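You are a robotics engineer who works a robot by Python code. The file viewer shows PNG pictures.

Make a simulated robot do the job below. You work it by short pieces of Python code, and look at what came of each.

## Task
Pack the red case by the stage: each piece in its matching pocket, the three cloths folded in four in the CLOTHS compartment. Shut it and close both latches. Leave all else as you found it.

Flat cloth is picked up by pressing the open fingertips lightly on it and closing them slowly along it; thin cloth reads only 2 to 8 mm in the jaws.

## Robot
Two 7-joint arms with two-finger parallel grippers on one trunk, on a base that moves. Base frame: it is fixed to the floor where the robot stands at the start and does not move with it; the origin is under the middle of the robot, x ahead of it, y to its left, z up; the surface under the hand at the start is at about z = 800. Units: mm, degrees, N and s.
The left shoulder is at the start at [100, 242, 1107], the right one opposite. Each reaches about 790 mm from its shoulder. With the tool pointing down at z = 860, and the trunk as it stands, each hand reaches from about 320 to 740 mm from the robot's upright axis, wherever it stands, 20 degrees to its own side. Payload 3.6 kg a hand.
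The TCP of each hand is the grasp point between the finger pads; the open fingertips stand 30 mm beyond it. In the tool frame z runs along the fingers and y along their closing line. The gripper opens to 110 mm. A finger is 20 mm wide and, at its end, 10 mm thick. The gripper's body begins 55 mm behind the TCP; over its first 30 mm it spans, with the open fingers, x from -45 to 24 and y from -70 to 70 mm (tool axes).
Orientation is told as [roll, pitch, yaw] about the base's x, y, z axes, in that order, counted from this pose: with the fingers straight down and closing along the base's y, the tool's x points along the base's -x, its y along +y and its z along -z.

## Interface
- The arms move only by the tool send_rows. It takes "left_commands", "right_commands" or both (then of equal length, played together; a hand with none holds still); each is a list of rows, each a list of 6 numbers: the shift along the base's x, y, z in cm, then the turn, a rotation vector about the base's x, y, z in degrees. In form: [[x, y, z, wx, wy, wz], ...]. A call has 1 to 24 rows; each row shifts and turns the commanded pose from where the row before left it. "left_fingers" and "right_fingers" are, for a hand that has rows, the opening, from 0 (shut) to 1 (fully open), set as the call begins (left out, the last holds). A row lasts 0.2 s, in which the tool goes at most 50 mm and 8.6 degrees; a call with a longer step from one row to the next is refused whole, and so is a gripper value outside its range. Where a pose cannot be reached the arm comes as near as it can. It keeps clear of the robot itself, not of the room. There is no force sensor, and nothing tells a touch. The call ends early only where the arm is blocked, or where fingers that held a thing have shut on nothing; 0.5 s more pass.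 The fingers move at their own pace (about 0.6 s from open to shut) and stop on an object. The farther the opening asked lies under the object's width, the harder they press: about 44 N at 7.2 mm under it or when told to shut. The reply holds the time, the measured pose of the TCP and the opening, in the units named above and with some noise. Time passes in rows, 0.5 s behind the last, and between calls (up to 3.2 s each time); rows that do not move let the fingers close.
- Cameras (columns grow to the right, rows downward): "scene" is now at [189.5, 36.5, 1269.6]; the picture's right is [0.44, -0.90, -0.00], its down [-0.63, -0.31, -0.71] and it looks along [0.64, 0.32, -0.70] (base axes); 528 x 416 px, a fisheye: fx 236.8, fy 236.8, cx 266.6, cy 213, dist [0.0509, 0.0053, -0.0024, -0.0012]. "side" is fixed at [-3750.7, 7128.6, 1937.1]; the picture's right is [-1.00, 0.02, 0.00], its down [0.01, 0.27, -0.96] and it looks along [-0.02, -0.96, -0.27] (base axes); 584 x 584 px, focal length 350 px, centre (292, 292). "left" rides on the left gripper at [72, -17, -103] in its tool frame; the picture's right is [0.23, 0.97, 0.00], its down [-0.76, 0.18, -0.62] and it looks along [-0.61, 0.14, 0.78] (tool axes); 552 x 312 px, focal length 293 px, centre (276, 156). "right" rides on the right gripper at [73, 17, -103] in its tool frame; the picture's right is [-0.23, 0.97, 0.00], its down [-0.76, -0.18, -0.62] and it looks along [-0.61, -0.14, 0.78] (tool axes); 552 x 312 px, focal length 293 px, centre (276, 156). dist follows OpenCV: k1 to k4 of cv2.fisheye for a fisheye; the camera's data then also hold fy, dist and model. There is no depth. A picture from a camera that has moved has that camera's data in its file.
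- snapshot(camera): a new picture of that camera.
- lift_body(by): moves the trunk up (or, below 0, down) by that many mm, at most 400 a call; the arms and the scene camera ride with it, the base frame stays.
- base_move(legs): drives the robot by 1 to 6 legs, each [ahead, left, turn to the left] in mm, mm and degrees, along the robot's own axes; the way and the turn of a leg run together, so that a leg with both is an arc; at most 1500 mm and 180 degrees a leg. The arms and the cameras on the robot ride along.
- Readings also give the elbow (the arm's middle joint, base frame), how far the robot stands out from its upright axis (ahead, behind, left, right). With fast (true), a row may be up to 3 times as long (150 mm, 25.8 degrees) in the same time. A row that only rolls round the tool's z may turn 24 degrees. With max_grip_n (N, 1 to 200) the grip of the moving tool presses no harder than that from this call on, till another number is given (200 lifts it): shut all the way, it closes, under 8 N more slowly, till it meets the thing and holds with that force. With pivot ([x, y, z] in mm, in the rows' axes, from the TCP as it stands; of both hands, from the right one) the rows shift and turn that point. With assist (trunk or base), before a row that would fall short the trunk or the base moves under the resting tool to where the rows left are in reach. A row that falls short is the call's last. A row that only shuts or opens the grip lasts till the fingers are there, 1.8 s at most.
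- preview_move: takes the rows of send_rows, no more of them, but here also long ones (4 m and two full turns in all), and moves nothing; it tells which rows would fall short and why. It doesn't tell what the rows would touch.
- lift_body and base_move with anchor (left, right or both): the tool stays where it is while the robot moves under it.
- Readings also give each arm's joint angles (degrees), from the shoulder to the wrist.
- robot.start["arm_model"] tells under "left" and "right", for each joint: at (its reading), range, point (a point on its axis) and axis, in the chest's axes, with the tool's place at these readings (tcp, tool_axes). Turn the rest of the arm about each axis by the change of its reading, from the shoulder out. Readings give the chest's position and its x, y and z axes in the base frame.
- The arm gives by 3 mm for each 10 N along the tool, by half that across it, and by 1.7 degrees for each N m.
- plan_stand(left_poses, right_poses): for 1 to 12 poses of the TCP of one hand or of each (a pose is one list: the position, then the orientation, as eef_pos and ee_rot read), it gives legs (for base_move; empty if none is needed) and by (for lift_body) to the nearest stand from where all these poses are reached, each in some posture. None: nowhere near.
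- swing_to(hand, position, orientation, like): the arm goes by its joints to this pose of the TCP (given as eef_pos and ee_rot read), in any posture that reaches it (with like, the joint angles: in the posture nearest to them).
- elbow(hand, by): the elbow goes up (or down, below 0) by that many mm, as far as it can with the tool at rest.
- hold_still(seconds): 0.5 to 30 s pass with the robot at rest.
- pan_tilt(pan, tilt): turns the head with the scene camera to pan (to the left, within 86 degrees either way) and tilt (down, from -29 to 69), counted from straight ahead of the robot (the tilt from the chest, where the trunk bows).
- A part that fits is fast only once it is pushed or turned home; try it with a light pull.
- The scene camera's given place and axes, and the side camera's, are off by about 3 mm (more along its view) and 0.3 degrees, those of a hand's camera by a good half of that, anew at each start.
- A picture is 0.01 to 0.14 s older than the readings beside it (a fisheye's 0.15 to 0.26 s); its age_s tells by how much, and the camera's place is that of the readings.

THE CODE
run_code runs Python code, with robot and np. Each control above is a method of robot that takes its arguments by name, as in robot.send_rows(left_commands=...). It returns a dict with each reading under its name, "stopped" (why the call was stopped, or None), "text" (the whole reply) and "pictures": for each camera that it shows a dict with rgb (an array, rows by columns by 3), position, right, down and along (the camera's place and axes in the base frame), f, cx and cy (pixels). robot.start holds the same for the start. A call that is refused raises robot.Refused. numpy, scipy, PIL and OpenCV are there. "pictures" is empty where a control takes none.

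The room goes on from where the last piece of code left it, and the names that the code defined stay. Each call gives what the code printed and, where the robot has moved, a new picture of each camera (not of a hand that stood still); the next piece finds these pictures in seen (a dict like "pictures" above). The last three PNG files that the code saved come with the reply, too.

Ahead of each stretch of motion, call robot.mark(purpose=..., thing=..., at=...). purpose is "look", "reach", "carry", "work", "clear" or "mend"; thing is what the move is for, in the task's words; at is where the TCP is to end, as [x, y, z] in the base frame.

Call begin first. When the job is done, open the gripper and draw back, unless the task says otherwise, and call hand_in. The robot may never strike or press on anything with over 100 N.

Request:
begin()

```text
The code runs in /workdir/runs/start0.
time_s: 0.0
left_eef_pos: [372.8, 429.0, 1032.0]
left_ee_rot: [-0.4, -0.2, -0.2]
left_grip_width: 110.0
left_joint angles: [103.0, -20.0, 67.5, 120.8, 23.1, 141.4, 21.9]
left_elbow: [402.1, 159.9, 1119.1]
right_eef_pos: [349.5, -16.7, 1002.7]
right_ee_rot: [0.2, -0.1, -0.1]
right_grip_width: 110.0
right_joint angles: [113.7, 16.2, -83.0, 121.8, -113.6, 113.5, -110.6]
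right_elbow: [402.0, -301.1, 1168.2]
trunk travel left (down, up): [-224.0, 539.0]
robot x, y, heading: [1.6, 1.7, 0.1]
stands out: [470.0, 270.0, 500.0, 360.0]
chest position: [82.7, 0.1, 1115.1]
chest axes: [[0.9743, 0.0, -0.2254], [0.0, 1.0, -0.0002], [0.2254, 0.0002, 0.9743]]
head pan, tilt: [26.4, 44.6]
at 0 s; pictures: scene, right, left, side
```

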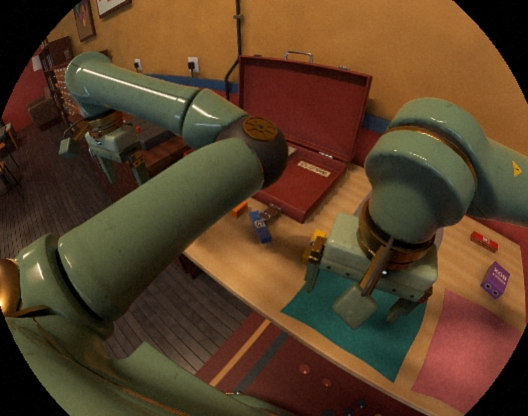

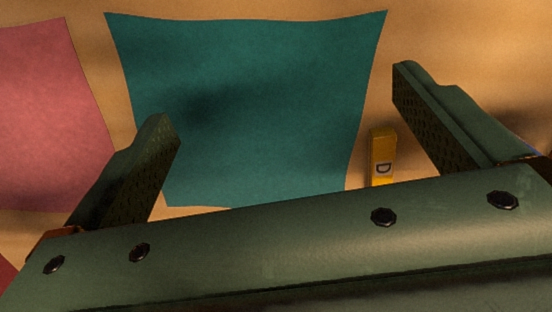

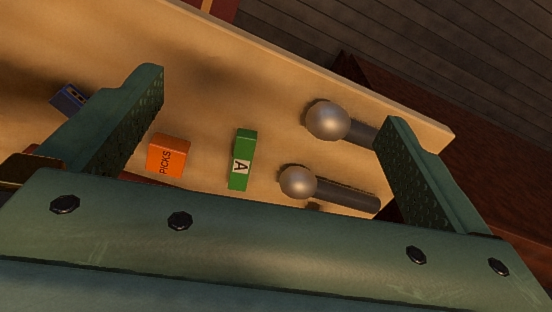

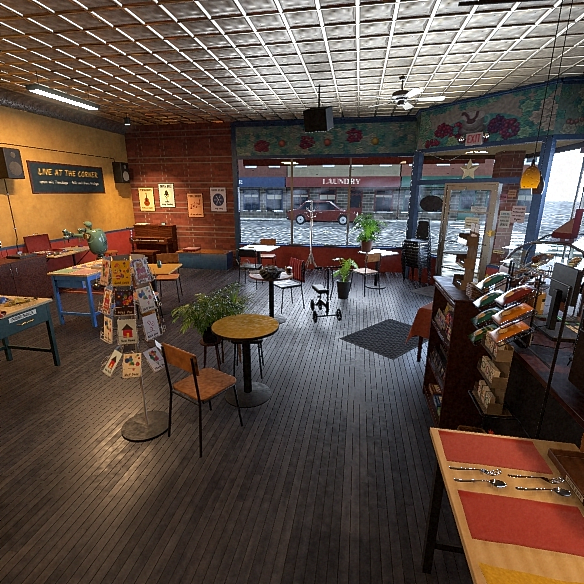

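```python
import numpy as np, cv2, json
from PIL import Image
print(robot.start.keys())
for k,v in robot.start.items():
    if k not in('pictures','text'): print(k, v)
for k,p in robot.start['pictures'].items():
    print(k,{a:(b if a!='rgb' else b.shape) for a,b in p.items()})
def save(p,name,s=2,crop=None):
    im=p['rgb'] if isinstance(p,dict) else p
    if crop: im=im[crop[1]:crop[3],crop[0]:crop[2]]
    Image.fromarray(np.ascontiguousarray(im).astype(np.uint8)).resize((int(im.shape[1]*s),int(im.shape[0]*s)),Image.LANCZOS).save(name)
save(robot.start['pictures']['scene'],'a.png',3)
save(robot.start['pictures']['side'],'b.png',5,(0,180,240,400))
print([m for m in dir(robot) if not m.startswith('_')])
```

```text
dict_keys(['stopped', 'text', 'time_s', 'left_eef_pos', 'left_ee_rot', 'left_grip_width', 'left_joint angles', 'left_elbow', 'right_eef_pos', 'right_ee_rot', 'right_grip_width', 'right_joint angles', 'right_elbow', 'trunk travel left (down, up)', 'robot x, y, heading', 'stands out', 'chest position', 'chest axes', 'head pan, tilt', 'pictures', 'arm_model'])
stopped None
time_s 0.0
left_eef_pos [372.8, 429.0, 1032.0]
left_ee_rot [-0.4, -0.2, -0.2]
left_grip_width 110.0
left_joint angles [103.0, -20.0, 67.5, 120.8, 23.1, 141.4, 21.9]
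left_elbow [402.1, 159.9, 1119.1]
right_eef_pos [349.5, -16.7, 1002.7]
right_ee_rot [0.2, -0.1, -0.1]
right_grip_width 110.0
right_joint angles [113.7, 16.2, -83.0, 121.8, -113.6, 113.5, -110.6]
right_elbow [402.0, -301.1, 1168.2]
trunk travel left (down, up) [-224.0, 539.0]
robot x, y, heading [1.6, 1.7, 0.1]
stands out [470.0, 270.0, 500.0, 360.0]
chest position [82.7, 0.1, 1115.1]
chest axes [[0.9743, 0.0, -0.2254], [0.0, 1.0, -0.0002], [0.2254, 0.0002, 0.9743]]
head pan, tilt [26.4, 44.6]
arm_model {'left': {'at': [103.0, -19.98, 67.46, 120.84, 23.09, 141.39, 21.92], 'range': [[-66.0, 170.0], [-23.0, 147.0], [-147.0, 147.0], [2.0, 144.0], [-164.0, 164.0], [-164.0, 164.0], [-172.0, 172.0]], 'point': [[18.5, 173.5, -3.8], [18.5, 241.5, -3.8], [104.1, 209.5, 16.2], [310.4, 160.2, 75.7], [310.8, 249.4, 112.9], [256.0, 429.7, 166.3], [268.6, 429.3, 112.8]], 'axis': [[0.0, -1.0, -0.0002], [-0.2271, -0.0002, 0.9739], [-0.9152, 0.3418, -0.2134], [-0.3373, -0.3605, 0.8696], [0.2801, -0.9204, -0.2729], [-0.4338, -0.799, 0.4165], [-0.2302, 0.0062, 0.9731]], 'slides': [False, False, False, False, False, False, False], 'tcp': [299.7, 428.5, -18.6], 'tool_axes': [[-0.9731, 0.0039, -0.2302], [0.0052, 1.0, -0.0052], [0.2302, -0.0062, -0.9731]]}, 'right': {'at': [113.67, 16.16, -83.0, 121.82, -113.6, 113.52, -110.62], 'range': [[-66.0, 170.0], [-23.0, 147.0], [-147.0, 147.0], [2.0, 144.0], [-164.0, 164.0], [-164.0, 164.0], [-172.0, 172.0]], 'point': [[18.5, -173.9, -3.9], [18.5, -241.9, -3.9], [100.7, -268.0, 32.3], [298.6, -301.0, 123.5], [296.8, -205.0, 135.1], [239.9, -17.6, 132.2], [252.5, -17.5, 78.7]], 'axis': [[0.0, -1.0, -0.0002], [0.4034, 0.0002, -0.915], [0.8789, -0.2783, 0.3874], [-0.4314, -0.1172, 0.8945], [-0.2905, 0.9568, -0.0147], [-0.6735, 0.3079, -0.672], [0.23, 0.0035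, -0.9732]], 'slides': [False, False, False, False, False, False, False], 'tcp': [283.6, -17.0, -52.7], 'tool_axes': [[-0.9732, 0.0016, -0.23], [0.0007, 1.0, 0.0038], [0.23, 0.0035, -0.9732]]}}
scene {'position': array([ 189.5,   36.5, 1269.6]), 'right': array([ 4.439e-01, -8.961e-01, -8.000e-04]), 'down': array([-0.6303, -0.3117, -0.7111]), 'along': array([ 0.6369,  0.3162, -0.7031]), 'f': 236.8, 'cx': 266.6, 'cy': 213.0, 'fy': 236.8, 'dist': array([ 0.0509,  0.0053, -0.0024, -0.0012]), 'model': 'fisheye', 'age_s': 0.238, 'rgb': (416, 528, 3)}
right {'position': array([ 2.7750e+02, -5.0000e-01,  1.1053e+03]), 'right': array([0.2296, 0.9733, 0.0036]), 'down': array([ 0.7604, -0.1817,  0.6235]), 'along': array([ 0.6075, -0.1404, -0.7818]), 'f': 293.0, 'cx': 276.0, 'cy': 156.0, 'age_s': 0.042, 'rgb': (312, 552, 3)}
left {'position': array([ 300.4,  412.9, 1135.7]), 'right': array([-0.2225,  0.9749, -0.0067]), 'down': array([0.7616, 0.178 , 0.6231]), 'along': array([ 0.6087,  0.1336, -0.7821]), 'f': 293.0, 'cx': 276.0, 'cy': 156.0, 'age_s': 0.026, 'rgb': (312, 552, 3)}
side {'position': array([-3750.7,  7128.6,  1937.1]), 'right': array([-0.9998,  0.022 ,  0.    ]), 'down': array([ 0.006 ,  0.271 , -0.9626]), 'along': array([-0.0212, -0.9623, -0.271 ]), 'f': 350.1, 'cx': 292.0, 'cy': 292.0, 'age_s': 0.127, 'rgb': (584, 584, 3)}
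['Refused', 'start']
at 0 s; pictures: a.png, b.png
```

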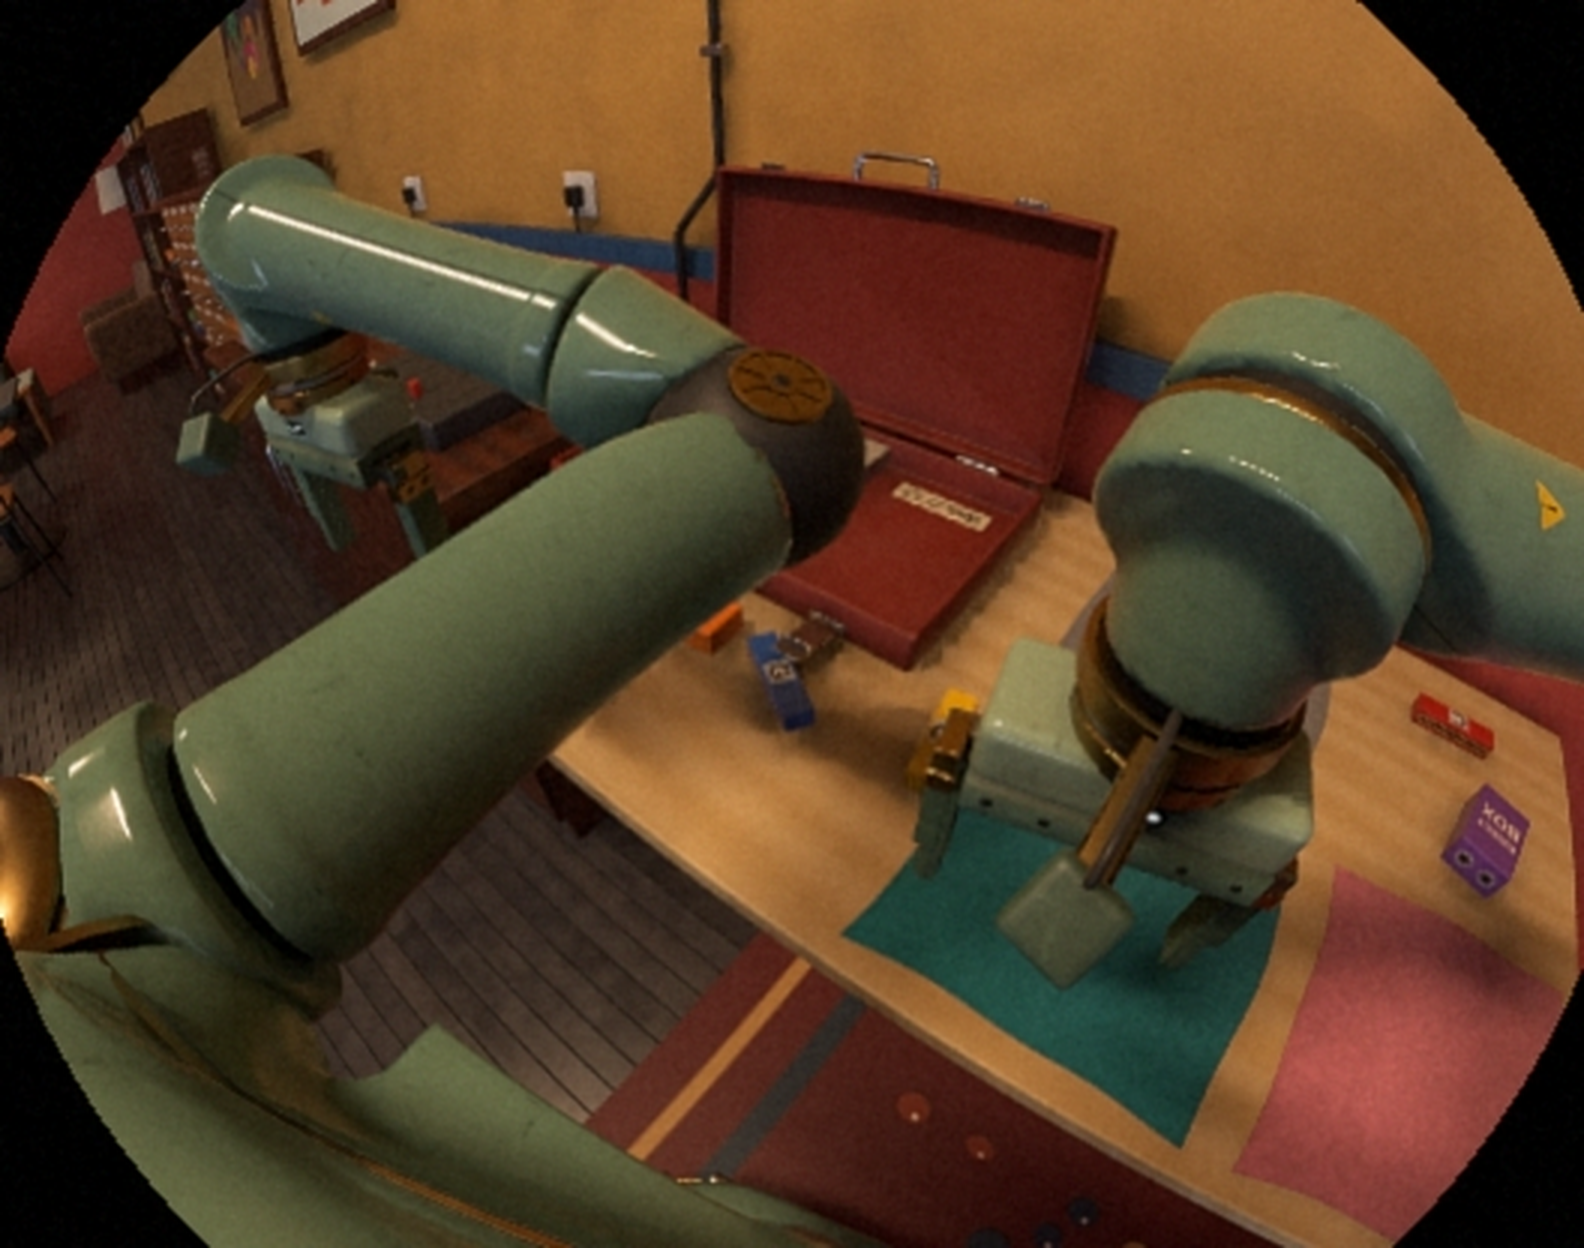

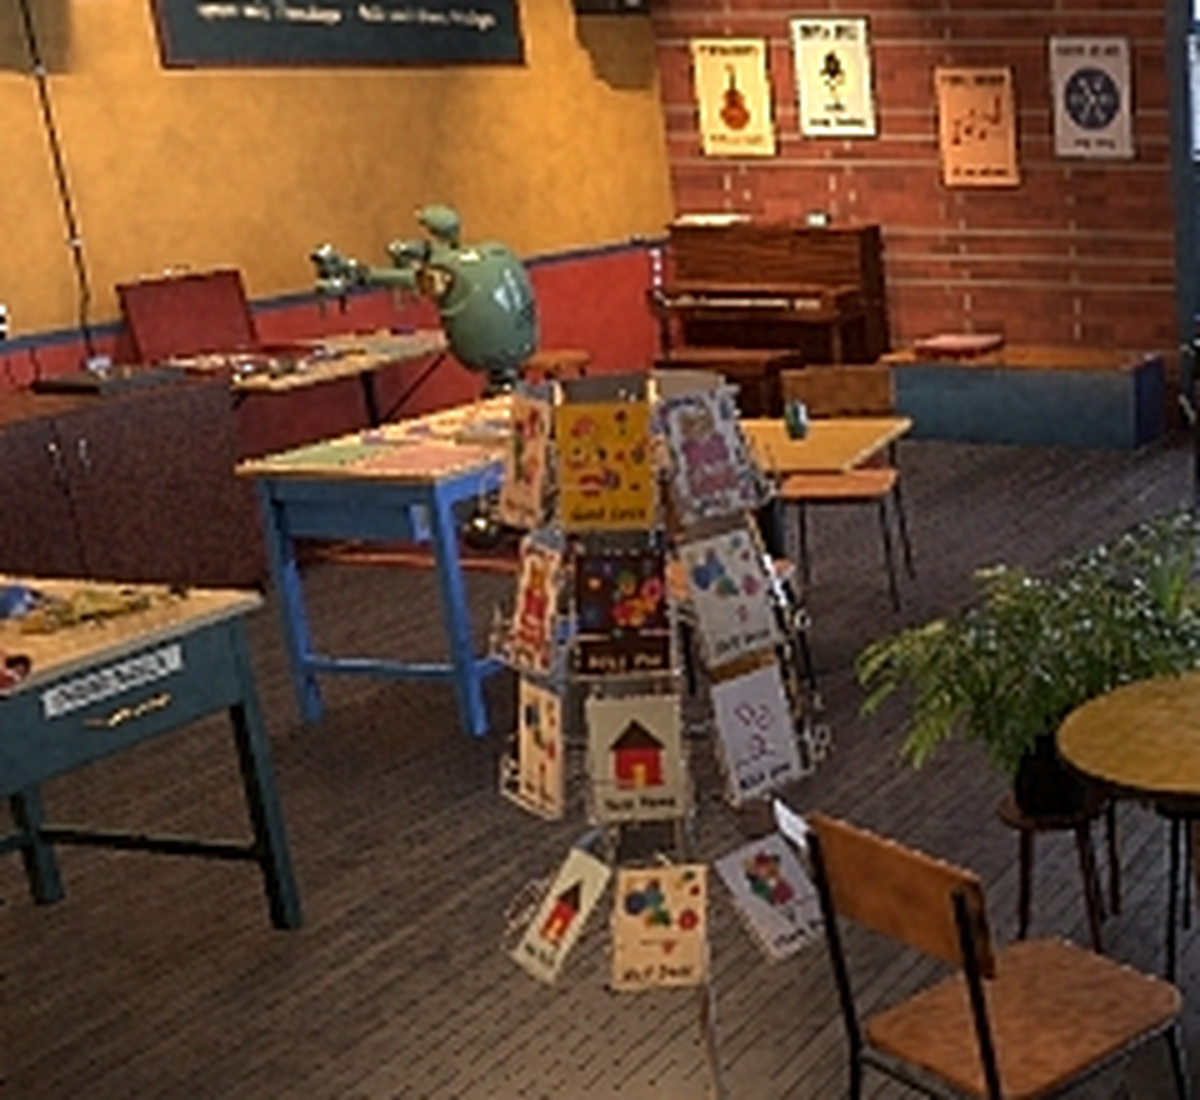

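```python
from scipy.spatial.transform import Rotation as Rot
def camR(p): return np.stack([p['right'],p['down'],p['along']]) # rows
def proj(p,P):
    P=np.asarray(P,float); c=(P-p['position'])@camR(p).T
    if p.get('model')=='fisheye':
        r=np.hypot(c[...,0],c[...,1]); th=np.arctan2(r,c[...,2]); k=p['dist']
        td=th*(1+k[0]*th**2+k[1]*th**4+k[2]*th**6+k[3]*th**8)
        s=td/np.maximum(r,1e-9)
        return np.stack([p['f']*c[...,0]*s+p['cx'],p['fy']*c[...,1]*s+p['cy']],-1)
    z=np.where(c[...,2]>1,c[...,2],1e-6)
    return np.stack([p['f']*c[...,0]/z+p['cx'],p['f']*c[...,1]/z+p['cy']],-1)
def ray(p,u,v):
    x=(u-p['cx'])/p['f']; y=(v-p['cy'])/p.get('fy',p['f'])
    if p.get('model')=='fisheye':
        td=np.hypot(x,y); th=td; k=p['dist']
        for i in range(30): th=td/(1+k[0]*th**2+k[1]*th**4+k[2]*th**6+k[3]*th**8)
        s=np.sin(th)/max(td,1e-9); d=np.array([x*s,y*s,np.cos(th)])
    else: d=np.array([x,y,1.]); d/=np.linalg.norm(d)
    return d@camR(p)
def hit(p,u,v,z=800):
    d=ray(p,u,v); t=(z-p['position'][2])/d[2]; return p['position']+t*d
def tri(obs):
    A=np.zeros((3,3));b=np.zeros(3)
    for p,u,v in obs:
        d=ray(p,u,v);M=np.eye(3)-np.outer(d,d);A+=M;b+=M@p['position']
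    X=np.linalg.solve(A,b)
    return X,[np.round(proj(p,X)-[u,v],1) for p,u,v in obs]
def ortho(p,xr,yr,z=800,s=1.5,name=None,grid=50,gain=1.0):
    # picture: up=+x, left=+y
    H=int((xr[1]-xr[0])*s);W=int((yr[1]-yr[0])*s)
    X=xr[1]-(np.arange(H)+.5)/s;Y=yr[1]-(np.arange(W)+.5)/s
    P=np.stack(np.broadcast_arrays(X[:,None],Y[None,:],z),-1)
    uv=proj(p,P).astype(np.float32)
    im=cv2.remap(np.ascontiguousarray(p['rgb']).astype(np.uint8),uv[...,0]-PO,uv[...,1]-PO,cv2.INTER_CUBIC)
    im=np.clip(im.astype(float)*gain,0,255).astype(np.uint8)
    if grid:
        ov=im.copy()
        for x in np.arange(np.ceil(xr[0]/grid)*grid,xr[1],grid):
            r=int((xr[1]-x)*s);cv2.line(ov,(0,r),(W,r),(255,255,255),1);cv2.putText(im,str(int(x)),(2,r-2),0,.4,(255,255,0),1);cv2.putText(ov,str(int(x)),(2,r-2),0,.4,(255,255,0),1)
        for y in np.arange(np.ceil(yr[0]/grid)*grid,yr[1],grid):
            c=int((yr[1]-y)*s);cv2.line(ov,(c,0),(c,H),(255,255,255),1);cv2.putText(im,str(int(y)),(c+2,12),0,.4,(255,255,0),1);cv2.putText(ov,str(int(y)),(c+2,12),0,.4,(255,255,0),1)
        im=cv2.addWeighted(im,.75,ov,.25,0)
    if name: Image.fromarray(im).save(name)
    return im
PO=0.0
S0=robot.start['pictures']
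ortho(S0['scene'],(100,900),(-600,800),800,1.1,'a.png',100)
ortho(S0['left'],(200,700),(100,800),800,1.6,'b.png')
ortho(S0['right'],(200,700),(-400,300),800,1.6,'c.png')
```

```text
at 0 s; pictures: a.png, b.png, c.png
```

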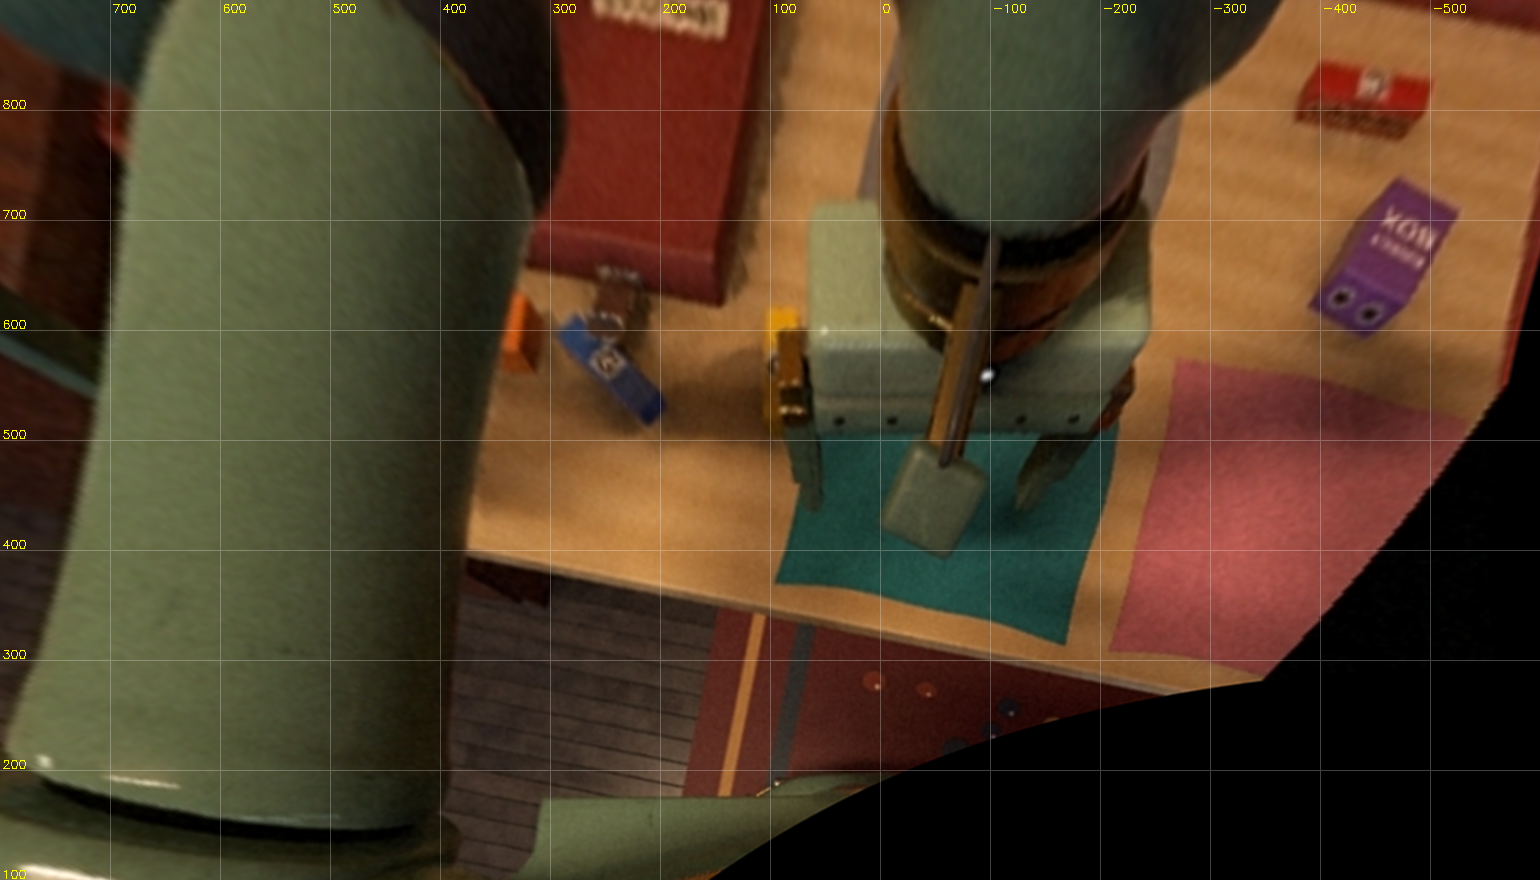

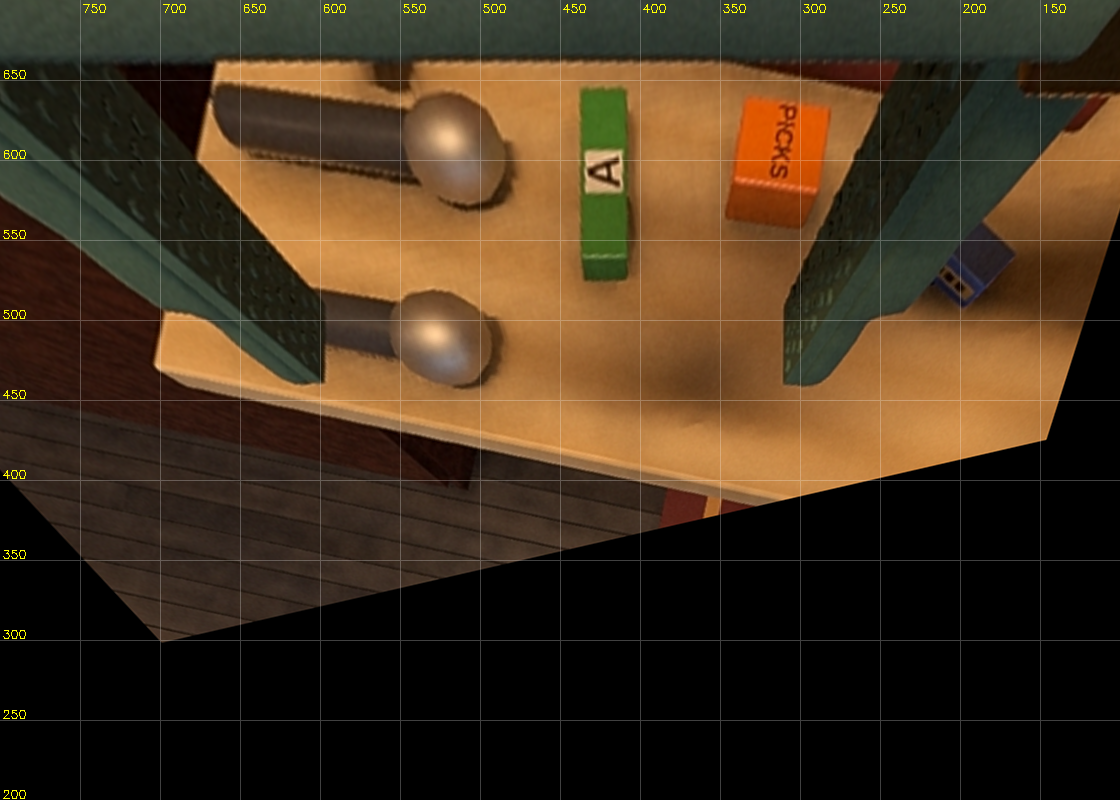

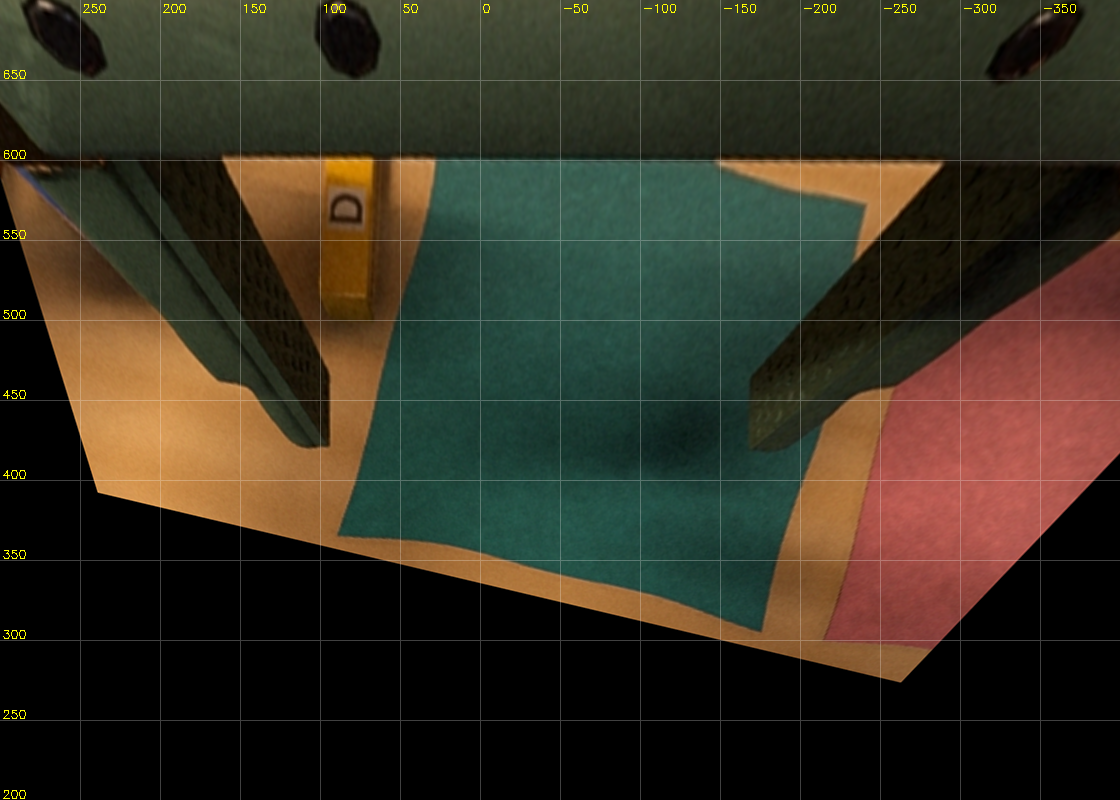

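```python
AM=robot.start['arm_model']
R0=np.diag([-1.,1,-1])
def Rof(rpy): return Rot.from_euler('xyz',rpy,degrees=True).as_matrix()@R0
def rpyof(R): return Rot.from_matrix(R@R0.T).as_euler('xyz',degrees=True)
st=dict(robot.start)
def chest(s=None):
    s=s or st
    return np.array(s['chest position']),np.array(s['chest axes']).T
def fk(h,q,ch=None,pts=False):
    m=AM[h];R=np.eye(3);t=np.zeros(3);PP=[];AA=[]
    for i in range(7):
        a=np.array(m['axis'][i]);a/=np.linalg.norm(a);p=np.array(m['point'][i])
        PP.append(R@p+t);AA.append(R@a)
        Ri=Rot.from_rotvec(a*np.radians(q[i]-m['at'][i])).as_matrix()
        t=R@(p-Ri@p)+t;R=R@Ri
    c,C=ch or chest()
    P=C@(R@np.array(m['tcp'])+t)+c;T=C@R@np.array(m['tool_axes']).T
    if pts: return P,T,np.array(PP)@C.T+c,np.array(AA)@C.T
    return P,T
for h in('left','right'):
    P,T,PP,AA=fk(h,st[h+'_joint angles'],pts=True);print(h,P.round(1),rpyof(T).round(1));print(PP.round(0))
from scipy.optimize import least_squares
def ik(h,P,R,q0,ch=None,w=0.02,marg=4):
    rg=np.array(AM[h]['range']);lo=rg[:,0]+marg;hi=rg[:,1]-marg
    q0=np.clip(np.array(q0,float),lo+.01,hi-.01)
    def f(q):
        p,T=fk(h,q,ch);return np.r_[p-P,Rot.from_matrix(T@R.T).as_rotvec()*200,w*(q-q0)]
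    r=least_squares(f,q0,bounds=(lo,hi),max_nfev=60)
    e=f(r.x);return r.x,np.linalg.norm(e[:3]),np.degrees(np.linalg.norm(e[3:6])/200)
rng=np.random.default_rng(0)
def allik(h,P,R,n=25,ch=None):
    rg=np.array(AM[h]['range']);out=[]
    for i in range(n):
        q,ep,er=ik(h,np.array(P,float),R,rng.uniform(rg[:,0],rg[:,1]),ch,w=0.005)
        if ep<2 and er<1: out.append((q,fk(h,q,ch,True)[2][3]))
    return out
for q,e in sorted(allik('left',[480,450,1000],Rof([0,0,-12]),40),key=lambda a:a[1][2]): print(q.round(0),e.round(0))
```

```text
left [ 370.8  428.5 1029.2] [-0.4 -0.3 -0.3]
[[ 100.  174. 1107.]
 [ 100.  242. 1107.]
 [ 188.  210. 1107.]
 [ 402.  160. 1119.]
 [ 411.  249. 1155.]
 [ 370.  430. 1219.]
 [ 370.  429. 1164.]]
right [ 347.5  -17.  1000. ] [ 0.2 -0.3 -0.2]
[[ 100. -174. 1107.]
 [ 100. -242. 1107.]
 [ 188. -268. 1124.]
 [ 401. -301. 1168.]
 [ 402. -205. 1180.]
 [ 346.  -18. 1190.]
 [ 347.  -18. 1135.]]
[ 92. -12.  61.  97.  28. 160.  17.] [ 407.  200. 1063.]
[ 92. -12.  61.  97.  28. 160.  17.] [ 407.  200. 1063.]
[  74.   67.  -37.   97.  152. -160.   81.] [ 230.  523. 1063.]
[  79.   69.  -43.   97. -160.  153.  127.] [ 226.  526. 1073.]
[  79.   69.  -43.   97. -160.  153.  127.] [ 226.  526. 1073.]
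[  95.   73.  -65.   97.  142. -137.   63.] [ 216.  532. 1103.]
[ -52.  106.   75.   97.  139. -121.   52.] [ 206.  534. 1148.]
[ 128.   74. -106.   97. -123.  121.  150.] [ 206.  533. 1148.]
[ -37.  108.   55.   97. -115.  113.  153.] [ 202.  530. 1172.]
[119. -18.  95.  97.  40. 107.  56.] [ 394.  174. 1191.]
[ -26.  112.   40.   97. -107.  106.  155.] [ 200.  525. 1196.]
[ 156.   67. -143.   97. -105.  104.  156.] [ 200.  523. 1202.]
[ -23.  113.   36.   97. -104.  103.  156.] [ 200.  522. 1205.]
[125. -17. 102.  97.  39.  99.  61.] [ 386.  178. 1218.]
[-18. 117.  27.  97. -98.  97. 157.] [ 200.  514. 1224.]
[134. -14. 113.  97. -94. -88. -59.] [ 370.  190. 1257.]
[-13. 124.  15.  97. 145. -88.  29.] [ 202.  497. 1257.]
[-11. 129.   9.  97. 148. -82.  23.] [ 206.  482. 1277.]
[-10. 137.   0.  97. 155. -74.  14.] [ 214.  456. 1305.]
[-10. 137.  -0.  97. 155. -73.  13.] [ 215.  453. 1307.]
[ 147.   -7.  130.   97. -116.  -72.  -54.] [ 339.  227. 1310.]
[-10. 140.  -3.  97. -60.  70. 151.] [ 220.  442. 1316.]
[ 156.    3.  143.   97. -139.  -62.  -43.] [ 305.  276. 1342.]
at 0 s; pictures: none, as the robot has not moved
```

```python
qa=[113.7,16.2,-83,121.8,-113.6,113.5,110]
print(ik('left',np.array([349,17,1003.]),Rof([0,0,0]),qa))
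for P in ([450,300,830],[550,450,830],[600,300,900],[520,480,1050]):
  for yaw in (-102,-57,-12,33,78):
    a=ik('left',np.array(P,float),Rof([0,0,yaw]),[100,50,-90,90,-113,113,110],w=0.05)
    b=ik('left',np.array(P,float),Rof([0,0,yaw]),[100,50,-90,90,120,-113,0],w=0.05)
    print(P,yaw,a[0].round(0),round(a[1],1),'|',b[0].round(0),round(b[1],1))
```

```text
(array([  86.6086299 ,   14.07410748,  -57.76206218,  105.60698574,
       -160.        ,  160.        ,  168.        ]), np.float64(79.1354806340937), np.float64(32.04019493459765))
[450, 300, 830] -102 [  93.   64.  -95.  117. -129.   95.  103.] 0.0 | [ 88.  64. -89. 117. 109. -98. -19.] 0.0
[450, 300, 830] -57 [  88.   64.  -89.  117. -131.   98.  146.] 0.0 | [ 91.  64. -93. 117. 109. -96.  26.] 0.0
[450, 300, 830] -12 [  51.   55.  -42.  117. -160.  129.  168.] 0.2 | [ 94.  64. -96. 117. 109. -95.  70.] 0.1
[450, 300, 830] 33 [  45.   50.  -24.  100. -160.  144.  168.] 40.3 | [  97.   64. -100.  117.  109.  -93.  115.] 0.1
[450, 300, 830] 78 [  89.   15.  -84.    6. -160.  160.  168.] 109.7 | [ 100.   64. -103.  117.  109.  -91.  159.] 0.1
[550, 450, 830] -102 [  96.   62.  -96.   78. -119.   93.   67.] 0.0 | [ 87.  62. -83.  78. 114. -98. -56.] 0.0
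[550, 450, 830] -57 [  93.   62.  -91.   78. -121.   95.  111.] 0.0 | [ 90.  62. -88.  78. 115. -96. -11.] 0.0
[550, 450, 830] -12 [  89.   62.  -86.   78. -124.   97.  155.] 0.0 | [ 94.  62. -92.  78. 116. -94.  33.] 0.0
[550, 450, 830] 33 [  64.   51.  -37.   69. -160.  127.  168.] 11.3 | [ 97.  61. -98.  78. 117. -92.  77.] 0.0
[550, 450, 830] 78 [  92.   31.  -58.    6. -160.  133.  168.] 38.0 | [ 101.   61. -103.   78.  119.  -89.  121.] 0.1
[600, 300, 900] -102 [ 104.   44.  -96.   78. -120.  103.   80.] 0.0 | [  96.   44.  -82.   78.  121. -112.  -31.] 0.0
[600, 300, 900] -57 [ 101.   44.  -91.   78. -125.  107.  123.] 0.0 | [ 100.   44.  -89.   78.  123. -108.   11.] 0.0
[600, 300, 900] -12 [  98.   44.  -85.   78. -130.  111.  166.] 0.0 | [ 105.   44.  -96.   78.  125. -103.   54.] 0.0
[600, 300, 900] 33 [  89.   32.  -60.   54. -160.  141.  168.] 24.4 | [ 110.   43. -104.   78.  127.  -98.   96.] 0.0
[600, 300, 900] 78 [ 102.   12.  -88.    6. -160.  160.  168.] 39.7 | [ 115.   42. -114.   78.  130.  -92.  138.] 0.1
[520, 480, 1050] -102 [ 131.   65. -105.   79. -127.  128.   45.] 0.1 | [ 115.   66.  -83.   79.  146. -141.  -34.] 0.0
[520, 480, 1050] -57 [ 127.   66. -100.   79. -130.  131.   88.] 0.0 | [ 122.   66.  -92.   79.  145. -136.    7.] 0.0
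[520, 480, 1050] -12 [ 123.   66.  -94.   79. -135.  134.  131.] 0.0 | [ 128.   66. -100.   79.  145. -131.   49.] 0.1
[520, 480, 1050] 33 [ 110.   65.  -75.   79. -150.  146.  168.] 0.1 | [ 134.   65. -109.   79.  145. -126.   90.] 0.1
[520, 480, 1050] 78 [ 119.   45.  -91.   32. -160.  160.  168.] 54.7 | [ 140.   64. -120.   79.  146. -121.  131.] 0.1
at 0 s; pictures: none, as the robot has not moved
```

```python
def upd(r):
    global st
    for k,v in r.items():
        if k not in('pictures',): st[k]=v
    if r.get('stopped'): print('STOPPED',r['stopped'])
    return r
def show():
    for h in('left','right'): print(h,st[h+'_eef_pos'],st[h+'_ee_rot'],'grip',st[h+'_grip_width'],'q',np.round(st[h+'_joint angles']).tolist())
    print('base',st['robot x, y, heading'],'chest',st['chest position'],'t',st['time_s'])
P=[580,470,1040];o=[0,-18,-12]
q,ep,er=ik('left',np.array(P,float),Rof(o),[128,66,-100,79,145,-131,49],w=0.05);print(q,ep,er)
robot.mark(purpose='look',thing='pockets of the red case',at=P)
r=upd(robot.swing_to(hand='left',position=P,orientation=o,like=q.tolist()));print(r['text'])
```

```text
[ 120.40520468   66.64934164  -93.52859489   79.26861688  126.59796877
 -103.41348719   33.29456299] 0.02366323927491104 0.012648243585894094
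time_s: 8.2
left_eef_pos: [580.3, 469.9, 1039.4]
left_ee_rot: [0.0, -17.9, -12.1]
left_grip_width: 110.0
left_joint angles: [117.1, 67.1, -89.4, 80.1, 125.6, -104.6, 34.2]
left_elbow: [243.1, 518.2, 1144.1]
right_eef_pos: [349.6, -16.6, 1002.5]
right_ee_rot: [0.2, -0.1, -0.1]
right_grip_width: 110.0
right_joint angles: [113.5, 16.2, -83.1, 121.8, -113.6, 113.4, -110.7]
right_elbow: [400.9, -300.9, 1167.8]
trunk travel left (down, up): [-224.0, 539.0]
robot x, y, heading: [1.6, 1.7, 0.1]
stands out: [610.0, 270.0, 580.0, 360.0]
chest position: [82.4, 0.7, 1115.7]
chest axes: [[0.9744, -0.0001, -0.2247], [0.0, 1.0, -0.0005], [0.2247, 0.0005, 0.9744]]
head pan, tilt: [26.4, 44.6]
at 8 s; pictures: scene, left, side
```

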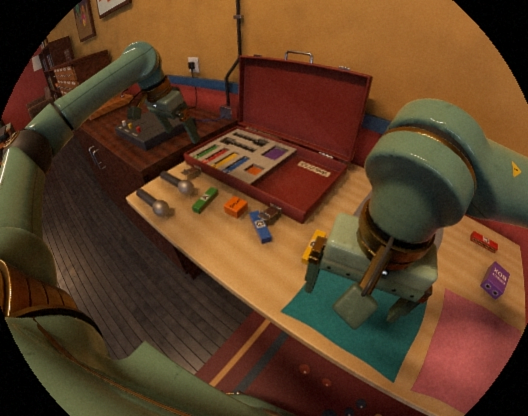

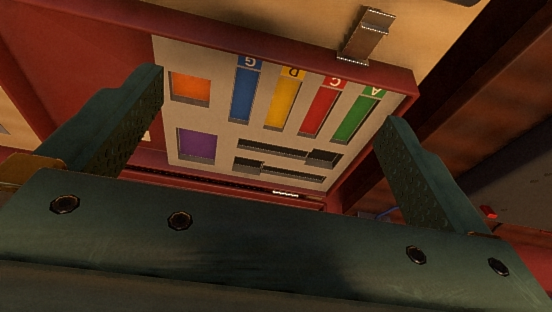

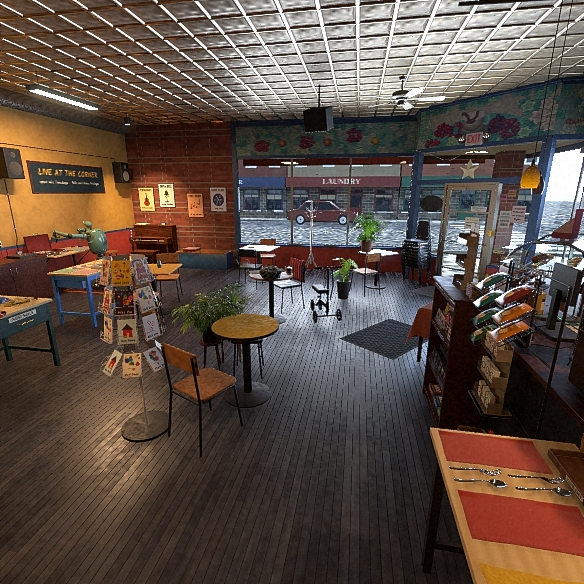

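```python
def snap(c,n=6):
    ps=[]
    for i in range(n):
        r=robot.snapshot(camera=c); ps.append(r['pictures'][c])
    p=dict(ps[-1]); p['rgb']=np.mean([a['rgb'].astype(float) for a in ps],0).round().astype(np.uint8)
    for k in('position','right','down','along'): p[k]=np.mean([a[k] for a in ps],0)
    return p
r=robot.snapshot(camera='left');print(r.keys(),r['text'])
L1=snap('left');C1=snap('scene')
print(L1['position'],C1['position'])
def savez(p,name,crop,s,gain=1.0,step=10,gamma=1.0):
    im=p['rgb'][crop[1]:crop[3],crop[0]:crop[2]].astype(float)
    im=np.clip(255*(im*gain/255)**gamma,0,255).astype(np.uint8)
    im=cv2.resize(im,None,fx=s,fy=s,interpolation=cv2.INTER_CUBIC)
    for u in range(-(-crop[0]//step)*step,crop[2],step):
        c=int((u-crop[0]+.5)*s);cv2.line(im,(c,0),(c,6),(255,255,0),1)
        if u%(2*step)==0: cv2.putText(im,str(u),(c-12,18),0,.4,(255,255,0),1)
    for v in range(-(-crop[1]//step)*step,crop[3],step):
        c=int((v-crop[1]+.5)*s);cv2.line(im,(0,c),(6,c),(255,255,0),1)
        if v%(2*step)==0: cv2.putText(im,str(v),(8,c+4),0,.4,(255,255,0),1)
    Image.fromarray(im).save(name)
savez(L1,'a.png',(130,0,440,220),5,1.4)
savez(C1,'b.png',(115,40,385,260),6,1.3)
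ortho(L1,(600,1050),(150,700),835,2.4,'c.png',50,1.4)
```

```text
dict_keys(['stopped', 'text', 'taken', 'pictures']) taken
[ 478.8  474.5 1116. ] [ 189.1   36.9 1270.2]
at 8 s; pictures: a.png, b.png, c.png
```

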